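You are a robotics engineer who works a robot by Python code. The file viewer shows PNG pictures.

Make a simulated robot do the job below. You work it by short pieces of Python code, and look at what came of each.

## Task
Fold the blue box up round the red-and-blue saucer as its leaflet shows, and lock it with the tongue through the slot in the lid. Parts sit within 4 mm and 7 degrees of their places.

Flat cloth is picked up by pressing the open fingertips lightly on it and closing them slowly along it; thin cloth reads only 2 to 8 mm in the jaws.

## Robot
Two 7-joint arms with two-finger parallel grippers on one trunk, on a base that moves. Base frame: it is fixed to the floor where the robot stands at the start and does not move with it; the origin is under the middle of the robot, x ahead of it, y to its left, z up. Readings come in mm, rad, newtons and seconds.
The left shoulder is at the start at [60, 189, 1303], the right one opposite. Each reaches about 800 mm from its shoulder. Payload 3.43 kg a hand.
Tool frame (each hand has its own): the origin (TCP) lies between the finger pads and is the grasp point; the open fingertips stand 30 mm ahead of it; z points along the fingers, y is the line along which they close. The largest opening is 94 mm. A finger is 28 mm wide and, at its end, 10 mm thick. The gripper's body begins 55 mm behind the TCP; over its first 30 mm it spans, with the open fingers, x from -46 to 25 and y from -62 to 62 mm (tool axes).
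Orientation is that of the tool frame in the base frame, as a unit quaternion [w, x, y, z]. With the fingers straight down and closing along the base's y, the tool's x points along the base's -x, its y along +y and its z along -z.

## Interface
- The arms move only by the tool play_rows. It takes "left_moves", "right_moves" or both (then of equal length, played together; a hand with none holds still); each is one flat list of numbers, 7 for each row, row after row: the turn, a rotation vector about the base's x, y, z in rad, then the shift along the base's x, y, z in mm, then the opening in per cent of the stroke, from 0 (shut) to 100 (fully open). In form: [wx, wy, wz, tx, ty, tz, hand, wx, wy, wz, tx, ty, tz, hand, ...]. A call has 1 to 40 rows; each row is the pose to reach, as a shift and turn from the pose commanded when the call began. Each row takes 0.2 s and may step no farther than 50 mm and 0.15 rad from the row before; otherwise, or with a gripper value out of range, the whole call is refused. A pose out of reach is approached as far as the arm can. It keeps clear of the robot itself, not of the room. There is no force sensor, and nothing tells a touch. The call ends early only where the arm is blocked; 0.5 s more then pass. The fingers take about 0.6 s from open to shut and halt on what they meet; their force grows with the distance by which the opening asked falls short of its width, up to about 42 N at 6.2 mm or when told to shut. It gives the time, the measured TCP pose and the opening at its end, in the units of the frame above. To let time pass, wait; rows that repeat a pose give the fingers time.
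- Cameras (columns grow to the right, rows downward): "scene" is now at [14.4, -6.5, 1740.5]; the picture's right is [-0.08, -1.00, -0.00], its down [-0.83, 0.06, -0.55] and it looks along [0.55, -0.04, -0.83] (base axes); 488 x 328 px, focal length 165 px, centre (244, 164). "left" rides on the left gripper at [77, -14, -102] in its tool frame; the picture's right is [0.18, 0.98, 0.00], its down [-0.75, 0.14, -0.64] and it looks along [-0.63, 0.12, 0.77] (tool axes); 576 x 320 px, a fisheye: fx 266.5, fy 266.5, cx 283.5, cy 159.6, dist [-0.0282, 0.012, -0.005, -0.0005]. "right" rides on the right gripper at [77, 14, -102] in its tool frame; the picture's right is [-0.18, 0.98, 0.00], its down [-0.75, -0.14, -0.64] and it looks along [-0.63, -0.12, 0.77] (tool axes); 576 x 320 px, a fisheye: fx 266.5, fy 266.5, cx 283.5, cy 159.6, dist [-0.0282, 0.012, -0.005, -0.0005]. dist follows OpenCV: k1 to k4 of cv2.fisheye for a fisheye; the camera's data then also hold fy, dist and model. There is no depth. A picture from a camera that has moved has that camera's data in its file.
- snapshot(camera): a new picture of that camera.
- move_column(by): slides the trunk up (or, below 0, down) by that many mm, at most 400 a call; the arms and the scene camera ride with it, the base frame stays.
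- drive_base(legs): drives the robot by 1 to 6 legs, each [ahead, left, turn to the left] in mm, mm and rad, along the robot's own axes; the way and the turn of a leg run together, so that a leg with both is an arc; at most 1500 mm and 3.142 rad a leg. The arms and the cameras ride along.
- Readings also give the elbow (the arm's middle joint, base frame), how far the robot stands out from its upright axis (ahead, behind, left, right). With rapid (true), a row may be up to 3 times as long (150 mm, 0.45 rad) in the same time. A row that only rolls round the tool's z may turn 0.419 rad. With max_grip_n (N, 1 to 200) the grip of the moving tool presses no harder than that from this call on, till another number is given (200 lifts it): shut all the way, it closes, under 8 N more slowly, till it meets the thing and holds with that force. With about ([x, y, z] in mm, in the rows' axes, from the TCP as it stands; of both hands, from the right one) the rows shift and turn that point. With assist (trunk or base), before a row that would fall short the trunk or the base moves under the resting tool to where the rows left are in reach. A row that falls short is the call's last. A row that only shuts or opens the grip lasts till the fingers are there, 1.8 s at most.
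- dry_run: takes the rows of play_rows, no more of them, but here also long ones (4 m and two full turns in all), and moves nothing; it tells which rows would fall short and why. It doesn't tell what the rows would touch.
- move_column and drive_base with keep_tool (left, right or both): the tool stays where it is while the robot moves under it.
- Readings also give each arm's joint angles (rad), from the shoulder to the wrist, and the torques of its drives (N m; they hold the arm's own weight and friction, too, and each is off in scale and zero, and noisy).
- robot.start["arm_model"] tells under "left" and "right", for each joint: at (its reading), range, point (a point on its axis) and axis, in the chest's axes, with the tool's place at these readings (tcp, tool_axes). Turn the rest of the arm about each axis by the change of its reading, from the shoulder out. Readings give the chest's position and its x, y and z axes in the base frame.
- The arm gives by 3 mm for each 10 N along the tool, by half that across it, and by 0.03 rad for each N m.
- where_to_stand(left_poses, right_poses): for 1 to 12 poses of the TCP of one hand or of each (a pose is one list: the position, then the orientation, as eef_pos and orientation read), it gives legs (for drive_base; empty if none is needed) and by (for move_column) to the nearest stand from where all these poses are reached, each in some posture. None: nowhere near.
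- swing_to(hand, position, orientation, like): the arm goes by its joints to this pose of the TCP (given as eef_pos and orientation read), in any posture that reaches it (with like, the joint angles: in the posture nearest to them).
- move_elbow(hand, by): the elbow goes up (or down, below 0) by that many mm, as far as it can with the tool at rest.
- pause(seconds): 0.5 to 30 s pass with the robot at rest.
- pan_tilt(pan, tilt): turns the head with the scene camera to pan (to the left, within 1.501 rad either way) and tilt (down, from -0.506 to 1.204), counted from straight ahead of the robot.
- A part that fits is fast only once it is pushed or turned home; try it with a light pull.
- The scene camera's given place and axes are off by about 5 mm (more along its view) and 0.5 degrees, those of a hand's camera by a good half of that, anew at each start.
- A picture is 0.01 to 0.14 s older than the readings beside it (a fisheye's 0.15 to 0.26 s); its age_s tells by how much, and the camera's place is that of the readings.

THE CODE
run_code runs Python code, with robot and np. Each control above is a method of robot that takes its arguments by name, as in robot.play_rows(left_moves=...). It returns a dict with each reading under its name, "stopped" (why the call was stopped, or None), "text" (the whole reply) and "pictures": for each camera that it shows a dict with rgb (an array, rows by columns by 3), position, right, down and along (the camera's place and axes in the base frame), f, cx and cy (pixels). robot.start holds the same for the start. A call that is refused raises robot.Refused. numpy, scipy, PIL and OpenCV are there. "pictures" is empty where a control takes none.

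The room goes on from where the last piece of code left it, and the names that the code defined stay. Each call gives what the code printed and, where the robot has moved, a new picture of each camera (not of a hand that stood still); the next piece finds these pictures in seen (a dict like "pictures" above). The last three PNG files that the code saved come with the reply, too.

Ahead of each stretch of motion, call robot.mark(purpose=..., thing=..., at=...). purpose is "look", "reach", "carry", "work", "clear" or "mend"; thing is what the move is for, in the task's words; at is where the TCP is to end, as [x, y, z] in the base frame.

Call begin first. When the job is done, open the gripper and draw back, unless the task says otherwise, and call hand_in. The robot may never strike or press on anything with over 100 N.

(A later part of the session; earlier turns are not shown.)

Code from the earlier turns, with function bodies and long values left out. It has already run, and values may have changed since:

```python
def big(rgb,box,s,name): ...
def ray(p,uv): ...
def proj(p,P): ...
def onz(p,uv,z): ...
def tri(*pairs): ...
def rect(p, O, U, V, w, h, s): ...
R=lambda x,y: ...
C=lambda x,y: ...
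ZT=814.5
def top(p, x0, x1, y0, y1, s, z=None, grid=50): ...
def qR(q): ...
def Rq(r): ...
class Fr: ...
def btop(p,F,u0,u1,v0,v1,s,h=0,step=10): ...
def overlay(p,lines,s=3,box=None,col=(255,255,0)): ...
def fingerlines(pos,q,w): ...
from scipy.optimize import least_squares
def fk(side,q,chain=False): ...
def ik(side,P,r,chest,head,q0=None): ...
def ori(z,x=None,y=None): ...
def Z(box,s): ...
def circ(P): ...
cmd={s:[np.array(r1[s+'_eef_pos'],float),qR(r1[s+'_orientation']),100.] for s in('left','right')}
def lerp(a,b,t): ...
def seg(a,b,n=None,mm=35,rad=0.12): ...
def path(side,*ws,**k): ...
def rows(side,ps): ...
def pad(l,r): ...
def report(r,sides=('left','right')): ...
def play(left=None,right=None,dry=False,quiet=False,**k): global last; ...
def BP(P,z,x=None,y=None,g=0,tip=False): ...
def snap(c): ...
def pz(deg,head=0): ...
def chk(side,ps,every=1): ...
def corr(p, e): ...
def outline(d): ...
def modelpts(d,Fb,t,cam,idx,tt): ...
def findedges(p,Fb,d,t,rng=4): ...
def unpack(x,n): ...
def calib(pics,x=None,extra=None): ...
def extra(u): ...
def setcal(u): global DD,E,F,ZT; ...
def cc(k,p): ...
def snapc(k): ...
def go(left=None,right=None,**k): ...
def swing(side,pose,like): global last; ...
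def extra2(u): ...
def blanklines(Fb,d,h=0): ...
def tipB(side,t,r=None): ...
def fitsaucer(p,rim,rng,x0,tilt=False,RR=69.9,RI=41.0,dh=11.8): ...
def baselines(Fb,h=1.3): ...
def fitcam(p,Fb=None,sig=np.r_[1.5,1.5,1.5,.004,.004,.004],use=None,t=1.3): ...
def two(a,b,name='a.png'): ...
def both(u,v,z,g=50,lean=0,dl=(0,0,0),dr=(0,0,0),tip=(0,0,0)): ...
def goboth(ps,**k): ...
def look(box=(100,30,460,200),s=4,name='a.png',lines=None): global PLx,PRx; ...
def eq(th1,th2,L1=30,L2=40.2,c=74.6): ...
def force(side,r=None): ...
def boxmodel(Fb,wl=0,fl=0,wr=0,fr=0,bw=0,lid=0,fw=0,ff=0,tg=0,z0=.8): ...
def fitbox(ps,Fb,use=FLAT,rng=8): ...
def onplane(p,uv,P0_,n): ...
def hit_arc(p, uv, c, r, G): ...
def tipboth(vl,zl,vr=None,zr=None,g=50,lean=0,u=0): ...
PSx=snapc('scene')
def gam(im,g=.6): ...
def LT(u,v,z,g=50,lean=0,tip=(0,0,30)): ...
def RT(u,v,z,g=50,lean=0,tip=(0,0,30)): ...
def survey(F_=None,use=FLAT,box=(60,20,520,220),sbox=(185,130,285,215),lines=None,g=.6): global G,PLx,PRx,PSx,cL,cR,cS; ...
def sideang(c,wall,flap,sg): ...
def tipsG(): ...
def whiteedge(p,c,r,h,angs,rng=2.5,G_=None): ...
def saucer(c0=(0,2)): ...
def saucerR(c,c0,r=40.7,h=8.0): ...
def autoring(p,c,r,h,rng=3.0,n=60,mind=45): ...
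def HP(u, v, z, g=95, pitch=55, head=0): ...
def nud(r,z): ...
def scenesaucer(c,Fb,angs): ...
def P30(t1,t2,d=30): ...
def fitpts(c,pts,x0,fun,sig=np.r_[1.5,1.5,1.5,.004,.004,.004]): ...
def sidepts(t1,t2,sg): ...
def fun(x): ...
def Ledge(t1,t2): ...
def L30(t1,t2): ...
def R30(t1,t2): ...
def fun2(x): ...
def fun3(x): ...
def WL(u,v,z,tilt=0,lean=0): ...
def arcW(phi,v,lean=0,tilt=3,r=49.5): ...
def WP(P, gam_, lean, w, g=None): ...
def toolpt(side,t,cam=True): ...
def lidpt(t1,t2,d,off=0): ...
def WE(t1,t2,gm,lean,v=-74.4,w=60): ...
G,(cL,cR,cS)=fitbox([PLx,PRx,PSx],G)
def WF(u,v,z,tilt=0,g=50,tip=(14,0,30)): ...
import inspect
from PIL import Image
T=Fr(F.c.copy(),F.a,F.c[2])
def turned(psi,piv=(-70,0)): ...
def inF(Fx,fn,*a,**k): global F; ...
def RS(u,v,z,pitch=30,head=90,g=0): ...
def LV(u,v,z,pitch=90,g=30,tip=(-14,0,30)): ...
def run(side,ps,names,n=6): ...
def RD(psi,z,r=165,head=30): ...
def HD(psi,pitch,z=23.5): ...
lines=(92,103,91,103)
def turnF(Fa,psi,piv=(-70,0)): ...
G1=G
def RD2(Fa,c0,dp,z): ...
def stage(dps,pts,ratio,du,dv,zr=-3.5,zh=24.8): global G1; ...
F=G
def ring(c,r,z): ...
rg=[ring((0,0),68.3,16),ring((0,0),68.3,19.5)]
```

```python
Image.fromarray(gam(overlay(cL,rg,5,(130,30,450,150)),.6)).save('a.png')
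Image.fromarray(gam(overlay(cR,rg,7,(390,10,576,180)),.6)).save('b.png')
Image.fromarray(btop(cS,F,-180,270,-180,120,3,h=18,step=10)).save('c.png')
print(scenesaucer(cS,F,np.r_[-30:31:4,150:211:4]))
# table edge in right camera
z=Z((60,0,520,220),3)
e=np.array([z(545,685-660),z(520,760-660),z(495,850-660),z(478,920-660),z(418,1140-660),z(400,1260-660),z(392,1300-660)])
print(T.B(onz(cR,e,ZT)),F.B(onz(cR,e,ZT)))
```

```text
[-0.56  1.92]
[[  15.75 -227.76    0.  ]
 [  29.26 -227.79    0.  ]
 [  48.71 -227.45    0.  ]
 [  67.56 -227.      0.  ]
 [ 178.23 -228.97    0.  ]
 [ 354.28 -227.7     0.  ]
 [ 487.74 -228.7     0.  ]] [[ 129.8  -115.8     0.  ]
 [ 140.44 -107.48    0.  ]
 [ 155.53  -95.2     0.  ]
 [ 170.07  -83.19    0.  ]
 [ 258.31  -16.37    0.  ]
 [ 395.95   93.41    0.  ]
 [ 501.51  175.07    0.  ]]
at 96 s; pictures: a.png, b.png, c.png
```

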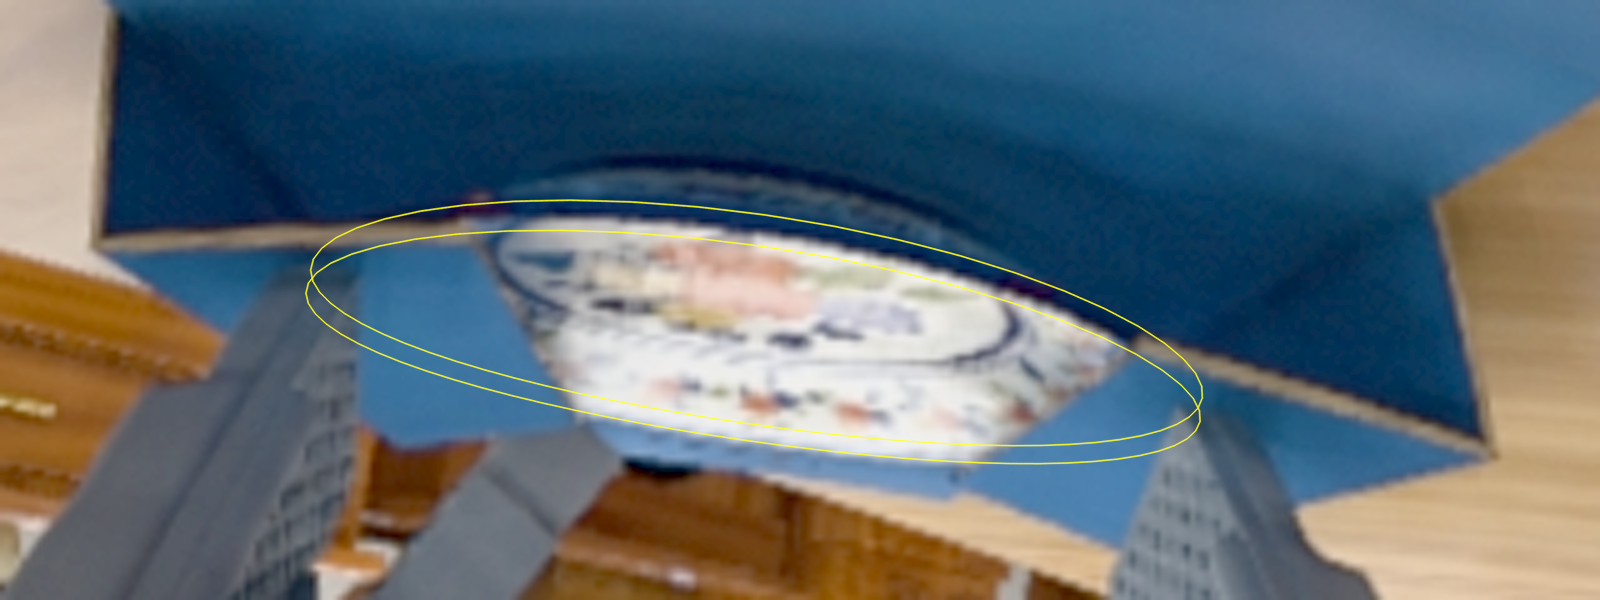

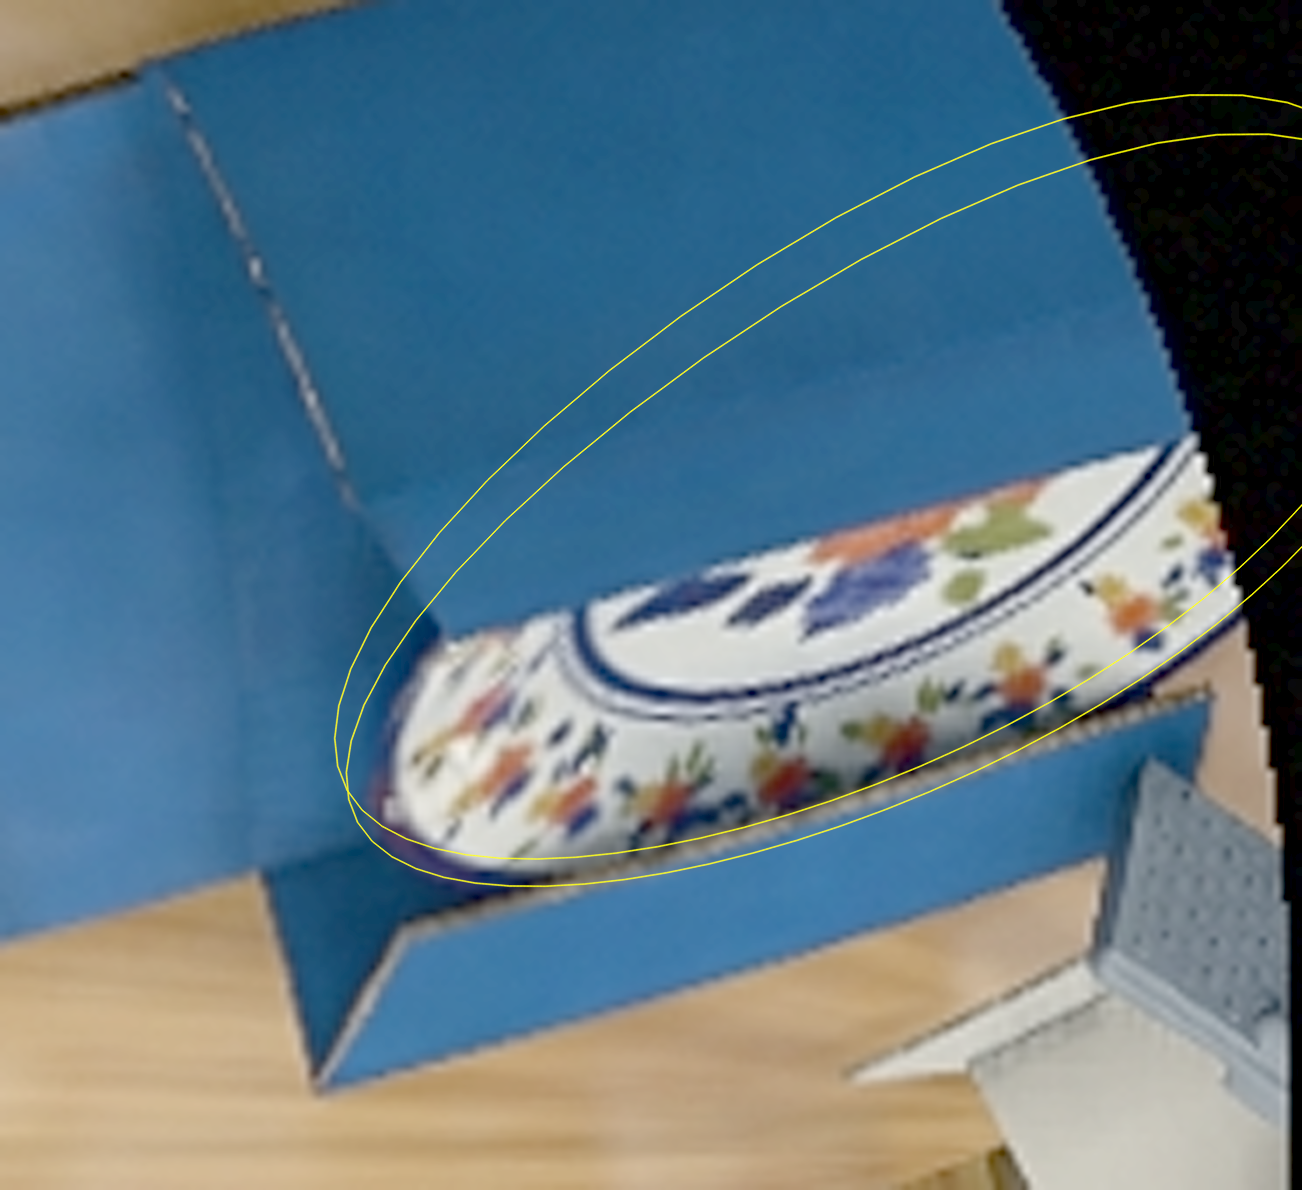

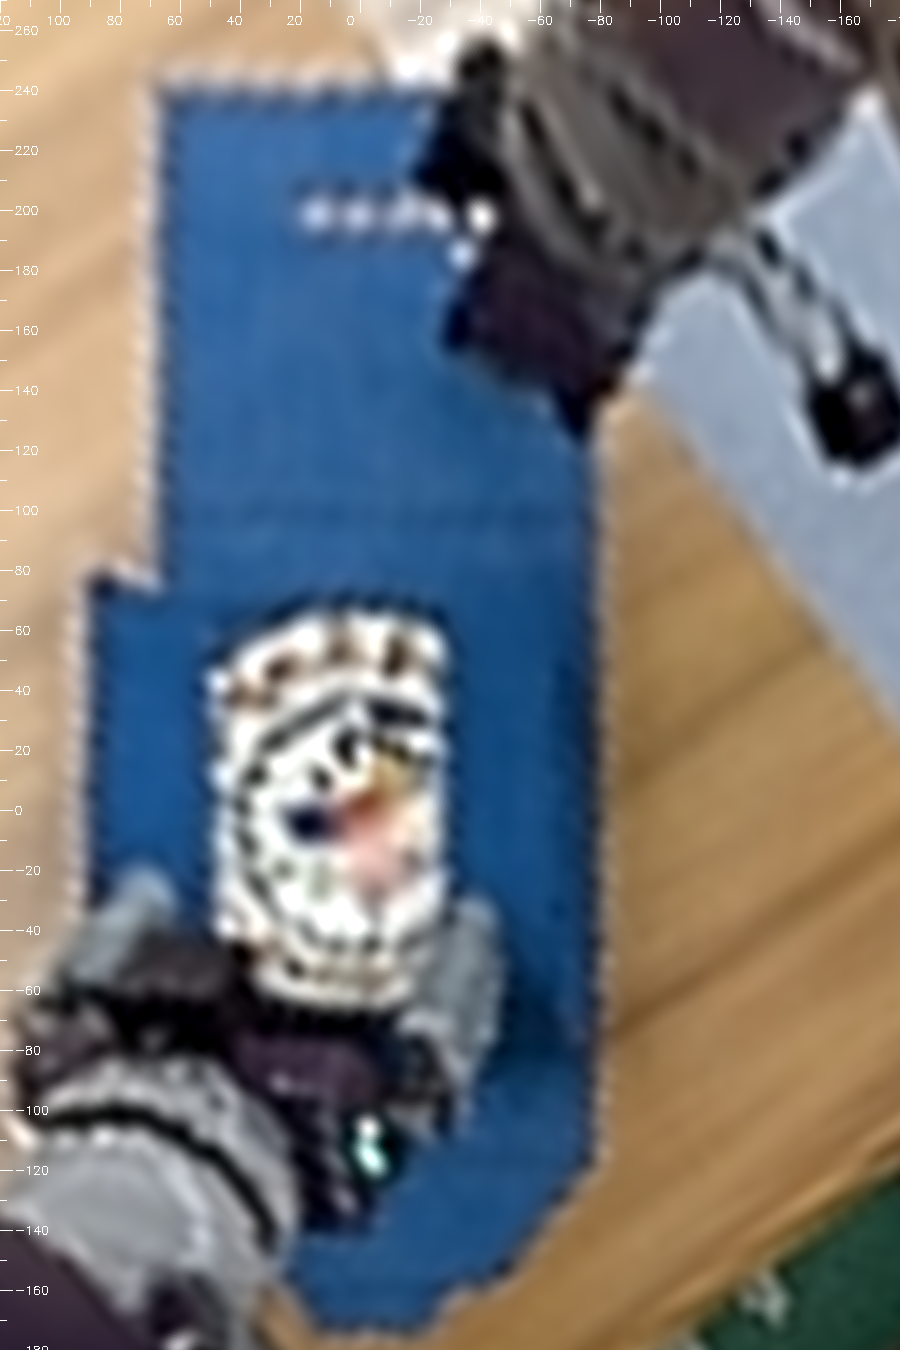

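```python
zr=Z((390,10,576,180),7);zl=Z((130,30,450,150),5)
ringR=np.array([zr(*p) for p in [(580,625),(592,660),(630,686),(700,697),(780,688),(880,660),(980,610),(1080,543),(1150,475)]])
P=F.B(onz(cR,ringR,ZT+8))
s=least_squares(lambda x:np.linalg.norm(P[:,:2]-x,axis=1)-40.7,[0,0]);print('ring R',s.x,s.fun)
rimR=np.array([zr(*p) for p in [(372,812),(400,857),(450,882),(520,890),(1200,660),(1240,622)]])
P=F.B(onz(cR,rimR,ZT+19));s=least_squares(lambda x:np.linalg.norm(P[:,:2]-x,axis=1)-68,[0,0]);print('rim R',s.x,s.fun)
ringL=np.array([zl(*p) for p in [(498,258),(520,290),(560,313),(1015,325),(998,346),(950,362),(1000,303)]])
P=F.B(onz(cL,ringL,ZT+8));s=least_squares(lambda x:np.linalg.norm(P[:,:2]-x,axis=1)-40.7,[0,0]);print('ring L',s.x,s.fun)
# walls from left cam
pts=[zl(*p) for p in [(113,5),(100,243),(478,232),(400,443),(1437,203),(1487,450),(1138,345)]]
def fun(x):
    R_=sidepts(x[0],x[1],-1);L_=sidepts(x[2],x[3],1)
    return np.array([R_['bn'],R_['wn'],R_['fn'],R_['wf'],L_['bn'],L_['wn'],L_['fn']])
x,cL2=fitpts(cL,pts,[92,103,90,103],fun)
P=F.B(onz(cL2,ringL,ZT+8));s=least_squares(lambda x:np.linalg.norm(P[:,:2]-x,axis=1)-40.7,[0,0]);print('ring L2',s.x,s.fun)
pts=[zr(*p) for p in [(160,68),(355,505),(447,636),(260,872),(317,1090),(405,935),(1210,692)]]
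def fun(x):
    R_=sidepts(x[0],x[1],-1);L_=sidepts(x[2],x[3],1)
    return np.array([R_['bf'],R_['wf'],R_['ff'],L_['bf'],L_['wf'],L_['ff'],L_['fn']])
x,cR2=fitpts(cR,pts,[92,103,90,103],fun)
P=F.B(onz(cR2,ringR,ZT+8));s=least_squares(lambda x:np.linalg.norm(P[:,:2]-x,axis=1)-40.7,[0,0]);print('ring R2',s.x,s.fun)
P=F.B(onz(cR2,rimR,ZT+19));s=least_squares(lambda x:np.linalg.norm(P[:,:2]-x,axis=1)-68,[0,0]);print('rim R2',s.x,s.fun)
```

```text
ring R [-3.64  4.73] [ 0.65  0.35 -0.12 -0.28 -0.27  0.45 -0.38  0.2   0.65]
rim R [-4.83 10.38] [ 1.93  0.88 -0.1  -1.8   2.01 -0.36]
ring L [-0.07 -1.43] [-1.12 -0.61  1.05  0.26 -0.85 -0.66  0.38]
[102.34  89.53  72.73 116.28] rms 0.71 [0.43 1.5  1.85]
ring L2 [7.09 0.91] [ 0.1   0.46  1.98  1.24 -0.14 -0.23  1.52]
[100.33  91.41  64.29 124.  ] rms 0.33 [-0.16  0.06  2.2 ]
ring R2 [-1.27  2.41] [ 0.07  0.04 -0.14 -0.11 -0.05  0.58 -0.4  -0.09  0.12]
rim R2 [-2.22  5.72] [ 0.79  0.48  0.09 -1.13  1.64 -0.94]
at 96 s; pictures: none, as the robot has not moved
```

```python
sec=[(30,7),(27,10),(9,10.5),(8,12),(-45,14)]
FP=[]
for (z0,y0),(z1,y1) in zip(sec[:-1],sec[1:]):
    for t in np.linspace(0,1,max(2,int(z0-z1))):
        for sx in(-1,1):
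            for sy in(-1,1): FP.append((13.8*sx,sy*(y0+(y1-y0)*t),z0+(z1-z0)*t-30))
FP=np.array(FP)
def RL(t1,t2,d,v,pitch=40,head=85,push=0):
    p=RS(0,v,0,pitch,head);Q=F.M.T@p[1].as_matrix();P=FP@Q.T;P=P[P[:,1]+v>-74.7]
    b=np.radians(t1+t2);n=np.array([np.sin(b),-np.cos(b)])
    s=-(P[:,[0,2]]@n).min()
    u,z=lidpt(t1,t2,d,.8+s-push)
    return RS(u,v,z,pitch,head)
def tipB(p): return F.B(p[0]+p[1].apply((0,0,30)))
c0=cmd['right'];up=[c0[0]+np.array([0,0,20.]),c0[1],0]
bes=RS(226,-104,14,40,85)
RA=[lerp(c0,[up[0]+F.D((6,-6,0)),lerp(c0,bes,.06)[1],0],1)]
RA+=seg(RA[-1],bes,mm=30,rad=.14)+[RS(233,-101,-6,40,85),RS(234,-90,-18,40,85),RS(234,-73,-17,40,85),RL(3,2.3,124,-66),RL(8,6,120,-59)]
fold=[(15,11,113,-55),(24,17,105,-53),(33,24,97,-52),(42,32,90,-52),(51,40,83,-52),(60,48,78,-51),(68,56,74,-50),(75,63,71,-49),(81,69,69,-48),(85,74,68,-48)]
RB=[RL(*f) for f in fold]
for p in RA[-6:]+RB: print(tipB(p).round(0).tolist(),end=' ')
cH_=F.B(cmd['left'][0]+cmd['left'][1].apply((14,0,30)));y=F.M.T@cmd['left'][1].apply((0,1,0));hH=np.degrees(np.arctan2(-y[0],y[1]));print(cH_,hH,len(RA))
LA=[HP(cH_[0],cH_[1],28.5,100,40,hH),HP(cH_[0],cH_[1]-1,29.5,100,40,hH),HP(cH_[0]+.5,cH_[1]-3.5,29.5,100,40,hH+.7),HP(cH_[0]+1,cH_[1]-6,29.5,100,40,hH+1.4),HP(cH_[0]+1,cH_[1]-6,27,100,40,hH+1.4),HP(cH_[0]+1,cH_[1]-6,23.5,100,40,hH+1.4)]
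chk('right',RA+RB,3)
r=play(LA,RA+RB,dry=True)
```

```text
[226.0, -104.0, 14.0] [233.0, -101.0, -6.0] [234.0, -90.0, -18.0] [234.0, -73.0, -17.0] [234.0, -66.0, -12.0] [232.0, -59.0, 2.0] [225.0, -55.0, 25.0] [209.0, -53.0, 54.0] [184.0, -52.0, 82.0] [149.0, -52.0, 102.0] [111.0, -52.0, 110.0] [83.0, -51.0, 109.0] [59.0, -50.0, 102.0] [41.0, -49.0, 91.0] [27.0, -48.0, 79.0] [18.0, -48.0, 69.0] [-56.55   3.36  24.8 ] -4.857750281435974 16
right 0 0.0 [0.1, 0.49, 1.37, 0.65, 1.04, 0.38, -1.51]
right 3 0.0 [0.22, 0.62, 1.25, 0.64, 1.13, 0.55, -1.31]
right 6 0.0 [0.32, 0.76, 1.14, 0.63, 1.21, 0.7, -1.09]
right 9 0.0 [0.41, 0.9, 1.02, 0.61, 1.3, 0.82, -0.85]
right 12 0.0 [0.41, 1.12, 0.89, 0.51, 1.34, 0.84, -0.74]
right 15 0.0 [0.35, 1.07, 0.89, 0.54, 1.36, 0.81, -0.7]
right 18 0.0 [0.3, 0.59, 1.14, 0.82, 1.44, 0.77, -0.75]
right 21 0.0 [0.19, 0.11, 1.46, 1.11, 1.68, 0.72, -0.96]
right 24 0.0 [0.09, 0.03, 1.62, 1.17, 1.93, 0.71, -1.17]
right 25 0.0 [0.07, 0.07, 1.62, 1.18, 2.0, 0.72, -1.23]
every row is in reach
at 96 s; pictures: scene
```

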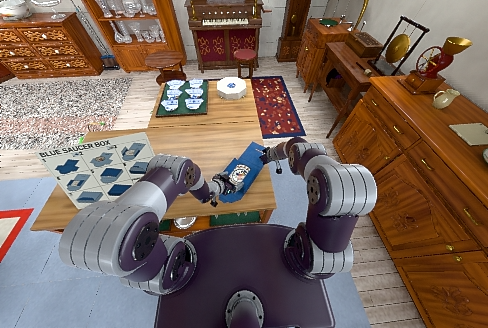

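```python
robot.mark(purpose='reach',thing='underside of the lid corner',at=[float(x) for x in RA[-1][0]])
r=go(LA,RA)
FRONT=[7,8,9,10,18,19,20,21]
survey(F,use=FRONT,box=(60,0,520,220),sbox=(190,125,290,210),lines=(82,110,91,103,8,6))
print(T.B(G.c),np.degrees(G.a-T.a))
```

```text
left box [-68.62  -1.4   56.42] err [0.89 0.39 2.91] rot err deg [-0.6 -0.1  0. ] w 93.8 q [-0.272, 0.141, 1.646, 1.223, -0.492, -0.763, 0.093] tq [0.56, -5.4, -5.73, 0.03, -0.24, 0.28, -0.34]
right box [228.78 -81.39  22.72] err [-1.5   0.51  1.77] rot err deg [ 0.1 -0.1  0.1] w 0.0 q [0.332, 1.04, 0.916, 0.548, 1.374, 0.805, -0.712] tq [-0.08, -10.09, -10.0, -3.79, 0.72, 0.73, -0.03]
box shift [-2.92 -0.65] yaw deg 1.84 [12, 0, 16] rms 0.18
[-17.46 -55.21   0.  ] -36.313987932922224
at 100 s; pictures: scene, right, left, a.png, b.png
```

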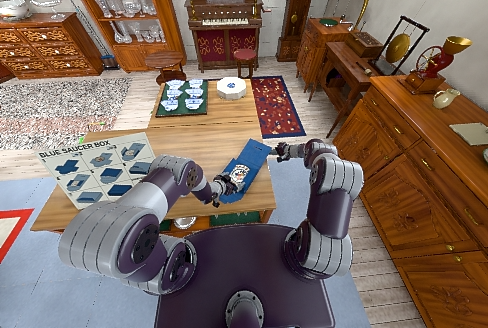

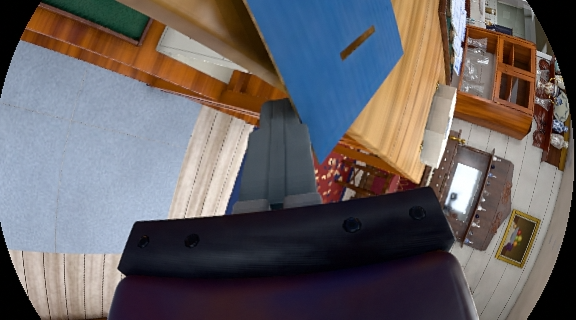

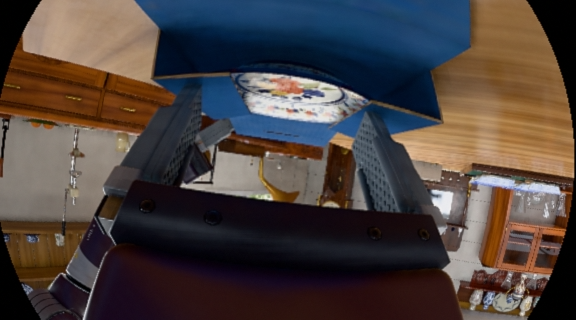

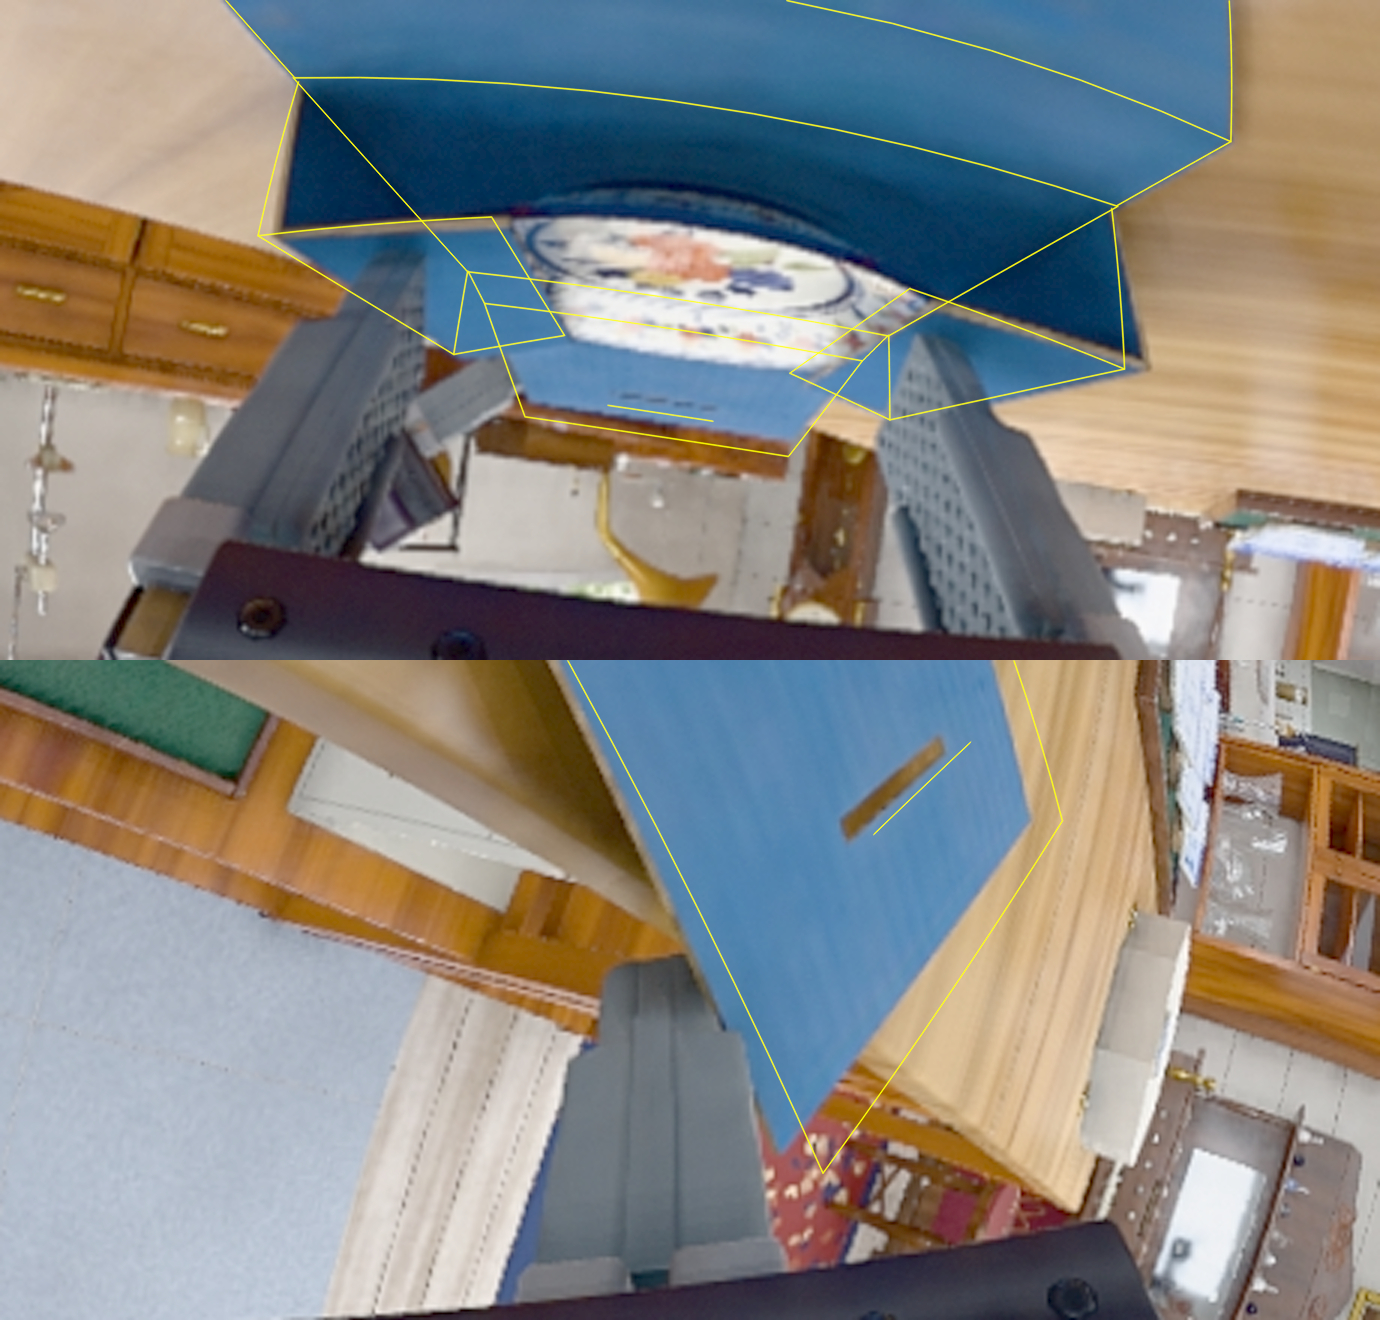

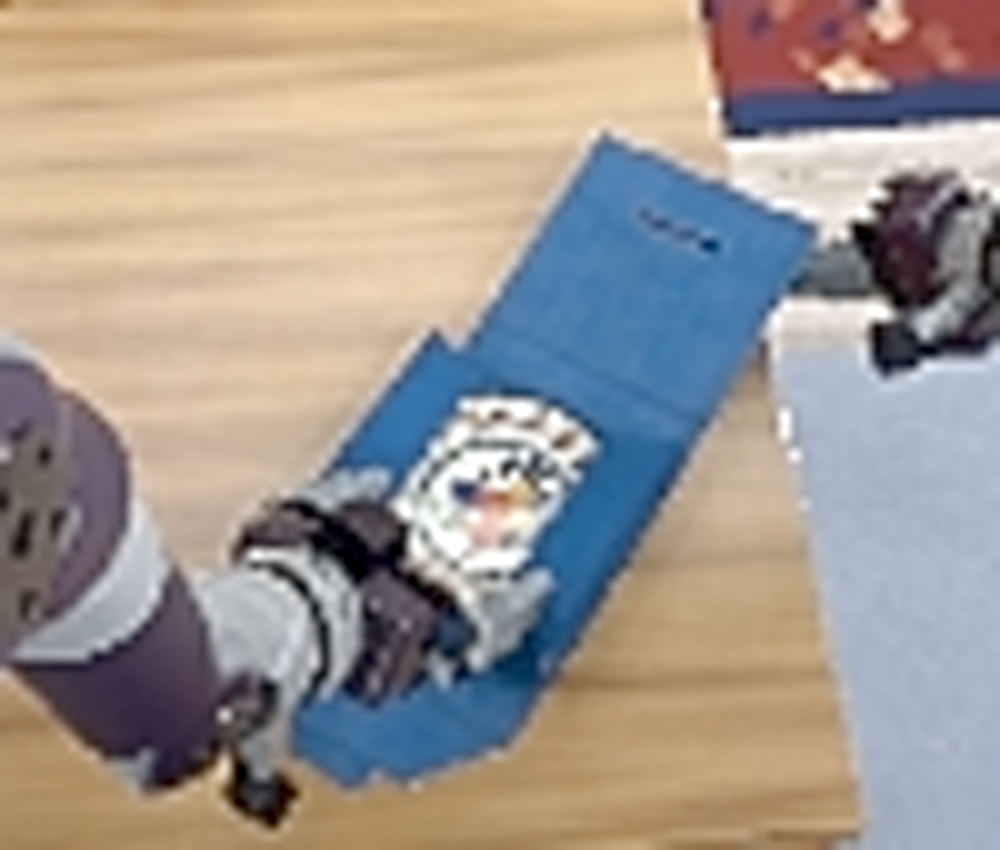

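```python
bx=(130,30,460,160);Image.fromarray(gam(overlay(cL,[],5,bx),.55)).save('a.png')
Image.fromarray(btop(cS,G,-180,270,-150,150,3,h=18,step=10)).save('b.png')
```

```text
at 100 s; pictures: a.png, b.png
```

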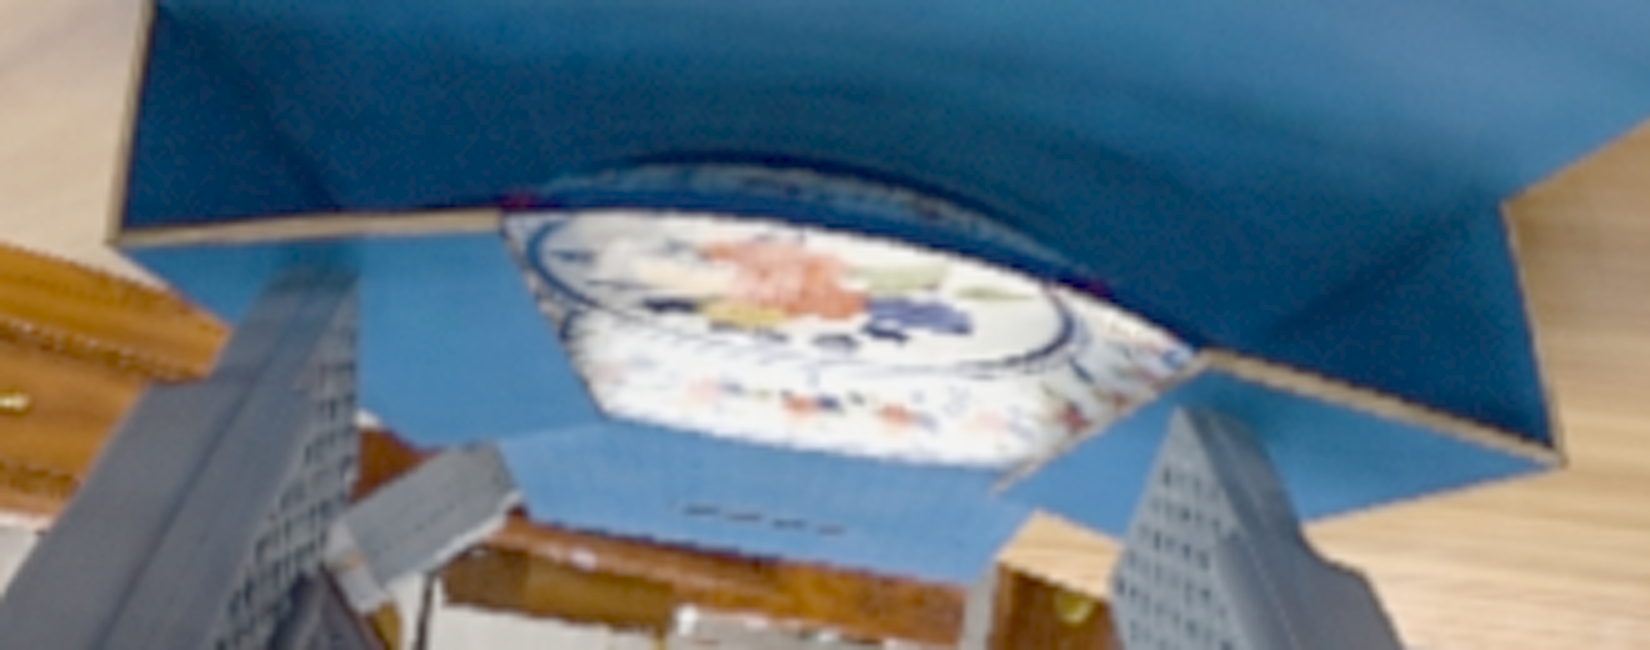

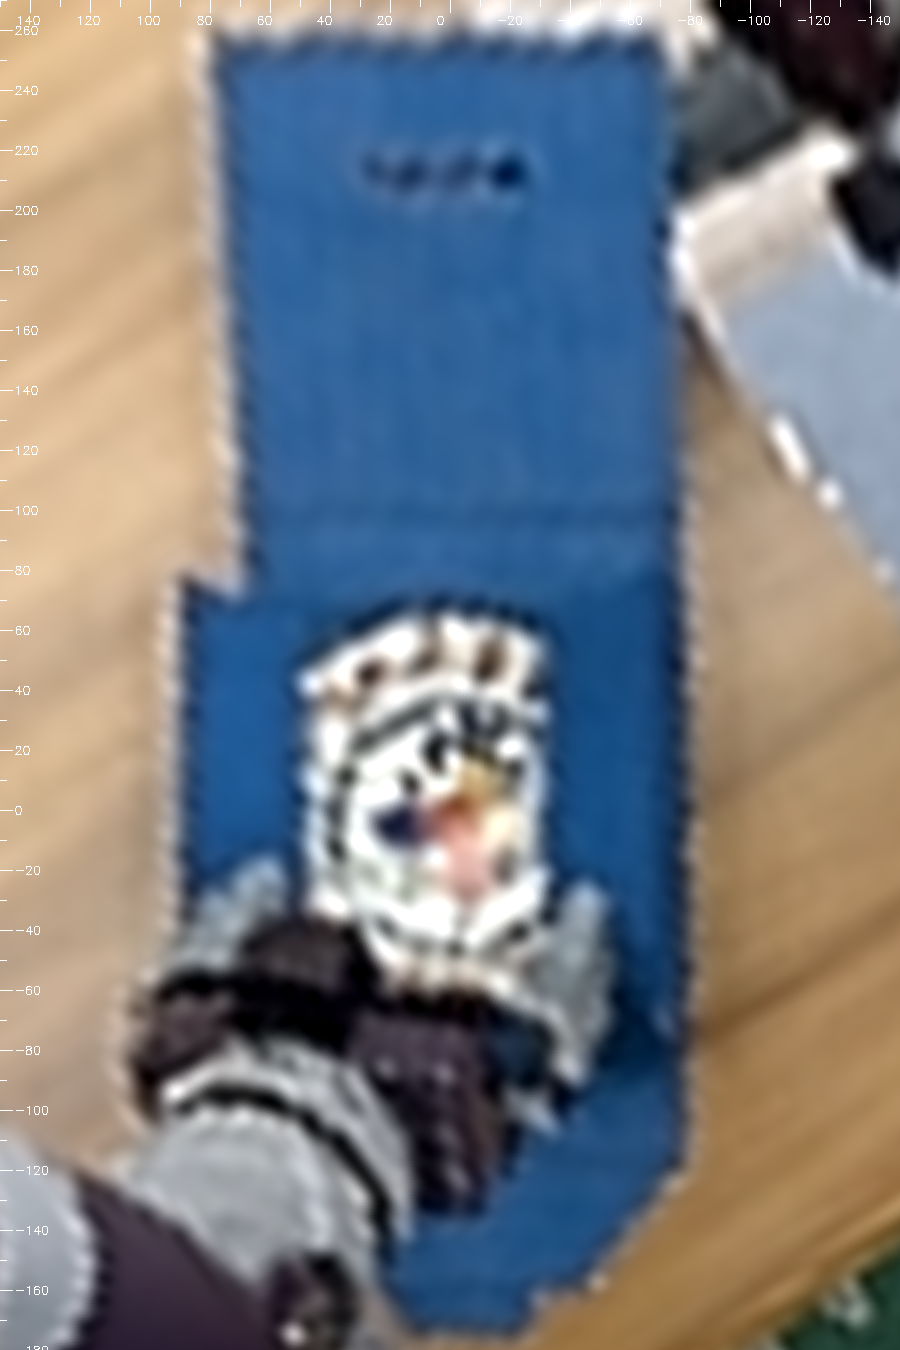

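```python
NM=['wl','fl','wr','fr','bw','lid','fw','ff','tg']
def chain2(c,Ls,angs,z0=.8):
    P=[np.array([c,z0])];a=0
    for l,t in zip(Ls,angs): a+=np.radians(t);P.append(P[-1]+l*np.array([np.cos(a),np.sin(a)]))
    return P
def mpts(A):
    o={}
    for k,sg in(('l',1),('r',-1)):
        for n,p in sidepts(A['w'+k],A['f'+k],sg).items(): o[k+'_'+n]=p
        P=chain2(75,(33,145.2),(A['bw'],A['lid']))
        o[k+'_bw0']=(P[0][0],sg*74.7,P[0][1]);o[k+'_bw1']=(P[1][0],sg*74.7,P[1][1]);o[k+'_lid']=(P[2][0],sg*74.7,P[2][1])
        s=P[1]+(P[2]-P[1])*103.3/145.2;o[k+'_slot']=(s[0],sg*27,s[1])
        P=chain2(75,(34.7,44.8,15),(A['fw'],A['ff'],A['tg']))
        for n,p,w in(('fw0',P[0],74.7),('fw1',P[1],74.7),('ff',P[2],39.5),('t0',P[2],25),('t1',P[3],19)): o[k+'_'+n]=(-p[0],sg*w,p[1])
    return o
def jfit(obs,A0,free,Fb=None,sb=(4,4,2),sa=25):
    # obs: {cam:[(name or (nameA,nameB) for a point on that edge, uv),..]}
    Fb=Fb or F;cams={'L':PLx,'R':PRx,'S':PSx};ks=list(obs);n=len(free)
    sig=np.r_[1.2,1.2,1.2,.003,.003,.003]
    def un(y):
        G_=Fr(Fb.W((y[0],y[1],0)),Fb.a+np.radians(y[2]),Fb.c[2]);A=dict(A0);A.update(zip(free,y[3:3+n]))
        return G_,A,{k:corr(cams[k],y[3+n+6*i:9+n+6*i]*sig) for i,k in enumerate(ks)}
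    def f(y):
        G_,A,C=un(y);M=mpts(A);o=[]
        for k in ks:
            w=.35 if k=='S' else .7
            for nm,uv in obs[k]:
                if isinstance(nm,str): o+=list((proj(C[k],G_.W([M[nm]]))[0]-uv)/w)
                else:
                    q=proj(C[k],G_.W(np.linspace(M[nm[0]],M[nm[1]],40)));i=int(np.clip(np.argmin(np.linalg.norm(q-uv,axis=1)),1,38));t=q[i+1]-q[i-1];t/=np.linalg.norm(t);d=np.array(uv)-q[i];o.append((t[0]*d[1]-t[1]*d[0])/w)
        return np.r_[o,y[:3]/sb,(y[3:3+n]-[A0[k] for k in free])/sa,y[3+n:]]
    s=least_squares(f,np.r_[0,0,0,[A0[k] for k in free],np.zeros(6*len(ks))],loss='soft_l1')
    G_,A,C=un(s.x);sd=np.sqrt(np.diag(np.linalg.inv(s.jac.T@s.jac)))
    m=len(s.fun)-3-n-6*len(ks)
    print('shift',s.x[:3].round(2),'+-',sd[:3].round(2),{k:(round(float(A[k]),1),round(float(e),1)) for k,e in zip(free,sd[3:])},'rms',np.std(s.fun[:m]).round(2),'max',np.abs(s.fun[:m]).max().round(1),np.argmax(np.abs(s.fun[:m])))
    return G_,A,C
zl=Z(bx,5);za=Z((60,0,520,220),3);zs=Z((190,125,290,210),10)
obs={'L':[(n,np.array(zl(*p))) for n,p in [('r_wn',(113,240)),('r_fn',(498,220)),('r_wf',(440,447)),('r_ff',(606,418)),('l_bn',(1503,205)),('l_wn',(1558,455)),('l_fn',(1205,357)),('l_ff',(995,490)),('l_lid',(968,582)),('r_lid',(530,513))]]+[(n,np.array(za(*p))) for n,p in [('l_fw1',(1230,142)),('r_fw0',(298,78)),(('r_fw0','r_fw1'),(226,0)),(('l_fw1','l_ff'),(1228,10))]],
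'R':[(n,np.array(za(p[0],p[1]-660))) for n,p in [('r_lid',(782,1152)),('l_lid',(1030,820)),('r_slot',(845,832)),('l_slot',(941,745)),(('r_bw1','r_lid'),(555,665)),(('l_bw1','l_lid'),(995,665))]],
'S':[(n,np.array(zs(*p))) for n,p in [('l_lid',(602,130)),('r_lid',(818,224)),('l_wf',(436,327)),('r_fw1',(512,742)),('l_ff',(293,752))][:4]]}
A0=dict(wl=76,fl=112,wr=98,fr=95,bw=6,lid=5,fw=0,ff=0,tg=0)
G,A,C=jfit(obs,A0,['wl','fl','wr','fr','bw','lid'],G)
print(T.B(G.c),np.degrees(G.a-T.a));cL,cR,cS=C['L'],C['R'],C['S']
for t in ((14,47,30),(14,-47,30)): print('H',toolpt('left',t))
print('R',toolpt('right',(0,0,30)))
ln=boxmodel(G,*[A[k] for k in NM]);two(gam(overlay(cL,ln,3,(60,0,520,220)),.6),gam(overlay(cR,ln,3,(60,0,520,220)),.6))
```

```text
shift [ 2.88  3.74 -0.24] +- [1.53 1.35 0.26] {'wl': (74.0, 2.0), 'fl': (113.8, 2.0), 'wr': (87.4, 3.0), 'fr': (105.9, 2.8), 'bw': (4.2, 2.9), 'lid': (6.7, 3.4)} rms 63.45 max 286.1 7
[-12.92 -53.9    0.  ] -36.55122696104844
H (array([-50.43,  42.6 ,  25.96]), array([-53.22,  43.05,  28.21]))
H (array([-58.69, -51.03,  26.94]), array([-61.21, -50.61,  28.79]))
R (array([229.13, -68.09,   3.49]), array([230.29, -68.51,   4.62]))
at 100 s; pictures: a.png
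```

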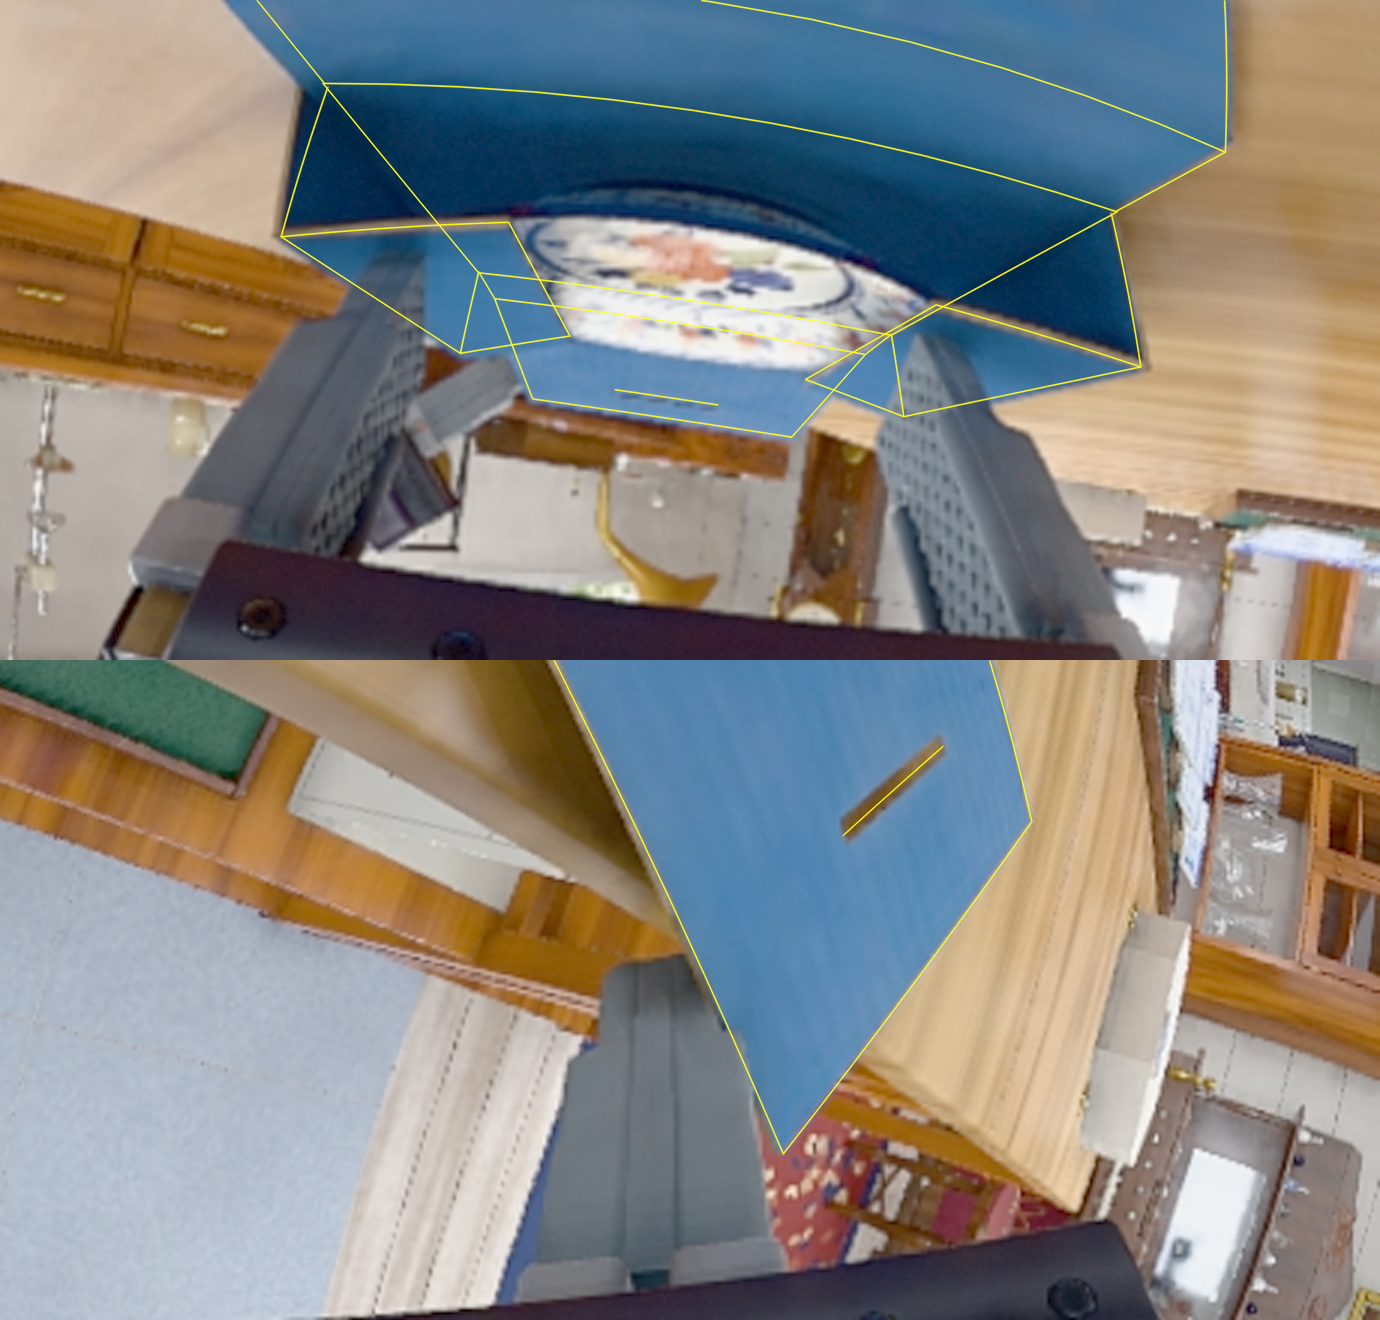

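```python
def mpts(A):
    o={}
    for k,sg in(('l',1),('r',-1)):
        for n,p in sidepts(A['w'+k],A['f'+k],sg).items(): o[k+'_'+n]=p
        P=chain2(75,(33,145.2),(A['bw'],A['lid']))
        o[k+'_bw0']=(P[0][0],sg*74.7,P[0][1]);o[k+'_bw1']=(P[1][0],sg*74.7,P[1][1]);o[k+'_lid']=(P[2][0],sg*74.7,P[2][1])
        s=P[1]+(P[2]-P[1])*103.3/145.2;o[k+'_slot']=(s[0],sg*27,s[1])
        P=chain2(75,(34.7,44.8,15),(A['fw'],A['ff'],A['tg']))
        for n,p,w in(('fw0',P[0],74.7),('fw1',P[1],74.7),('fe',P[2],39.5),('t0',P[2],25),('t1',P[3],19)): o[k+'_'+n]=(-p[0],sg*w,p[1])
    return o
obs['L'][-1]=(('l_fw1','l_fe'),obs['L'][-1][1])
G,A,C=jfit(obs,A0,['wl','fl','wr','fr','bw','lid'],G)
print(T.B(G.c),np.degrees(G.a-T.a));cL,cR,cS=C['L'],C['R'],C['S']
for t in ((14,47,30),(14,-47,30)): print('H',toolpt('left',t))
print('R',toolpt('right',(0,0,30)))
ln=boxmodel(G,*[A[k] for k in NM]);two(gam(overlay(cL,ln,3,(60,0,520,220)),.6),gam(overlay(cR,ln,3,(60,0,520,220)),.6))
```

```text
shift [-1.94 -2.2   0.49] +- [0.97 1.04 0.19] {'wl': (72.0, 0.8), 'fl': (115.6, 0.9), 'wr': (96.9, 1.0), 'fr': (96.1, 1.2), 'bw': (4.6, 2.7), 'lid': (5.6, 3.2)} rms 1.1 max 4.8 4
[-15.79 -54.51   0.  ] -36.0618126610715
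H (array([-48.11,  45.21,  25.96]), array([-47.82,  46.4 ,  26.42]))
H (array([-57.17, -48.35,  26.94]), array([-56.68, -47.17,  27.45]))
R (array([230.49, -67.86,   3.49]), array([230.17, -68.48,   3.59]))
at 100 s; pictures: a.png
```

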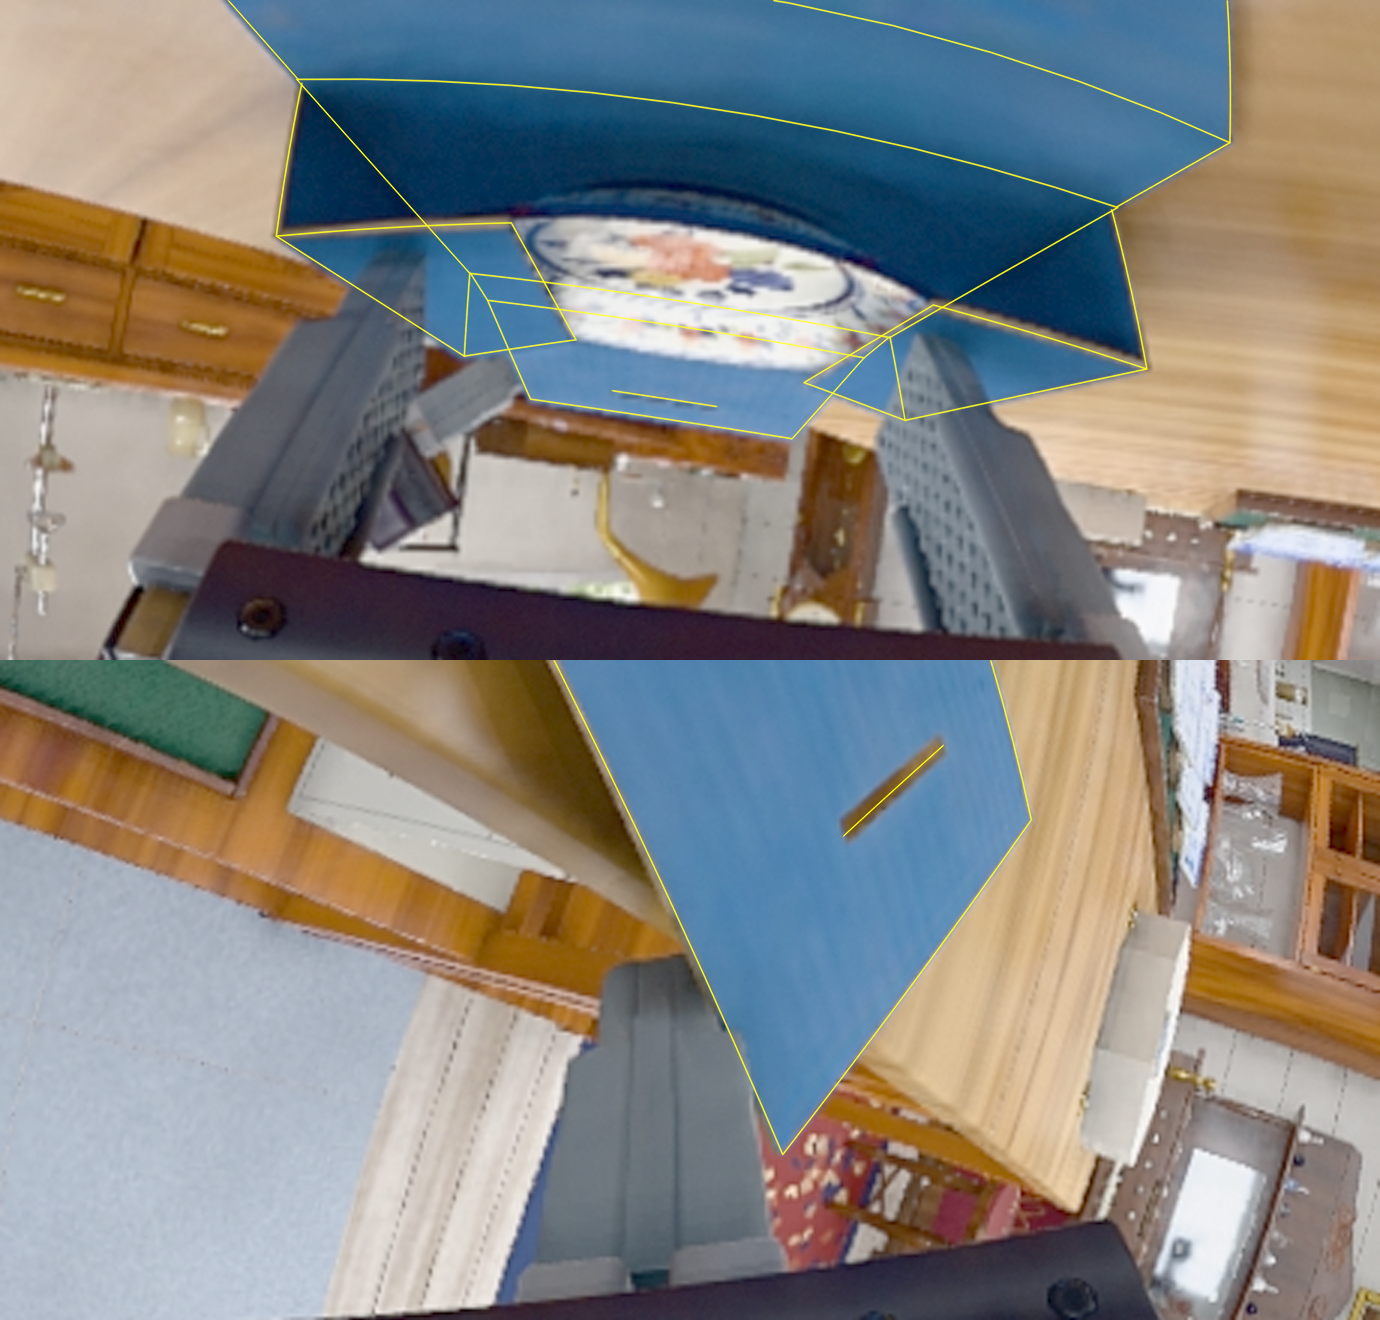

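```python
F=G
fold=[(14,10,114,-58),(23,17,106,-54),(33,24,97,-52),(42,32,90,-52),(51,40,83,-52),(60,48,78,-51),(68,56,74,-50),(75,63,71,-49),(81,69,69,-48),(84,72,68,-48)]
RB=[RL(*f) for f in fold]
robot.mark(purpose='work',thing='back wall and lid of the blue box',at=[float(x) for x in RB[-1][0]])
r=go(right=RB)
survey(F,use=FRONT,box=(60,0,520,220),sbox=(190,125,290,210),lines=(72,115.6,97,96,84,72))
print(T.B(G.c),np.degrees(G.a-T.a))
```

```text
right box [ 18.98 -71.4   94.52] err [-0.2  -0.5   3.05] rot err deg [-0.  -0.2 -0.1] w 0.0 q [0.07, 0.051, 1.646, 1.122, 1.916, 0.721, -1.175] tq [-0.8, -5.07, -7.92, -1.79, 0.02, 0.89, -0.04]
box shift [-7.42  2.58] yaw deg 3.83 [8, 0, 17] rms 0.2
[-20.27 -48.05   0.  ] -32.23241700388217
at 103 s; pictures: scene, right, a.png, b.png
```

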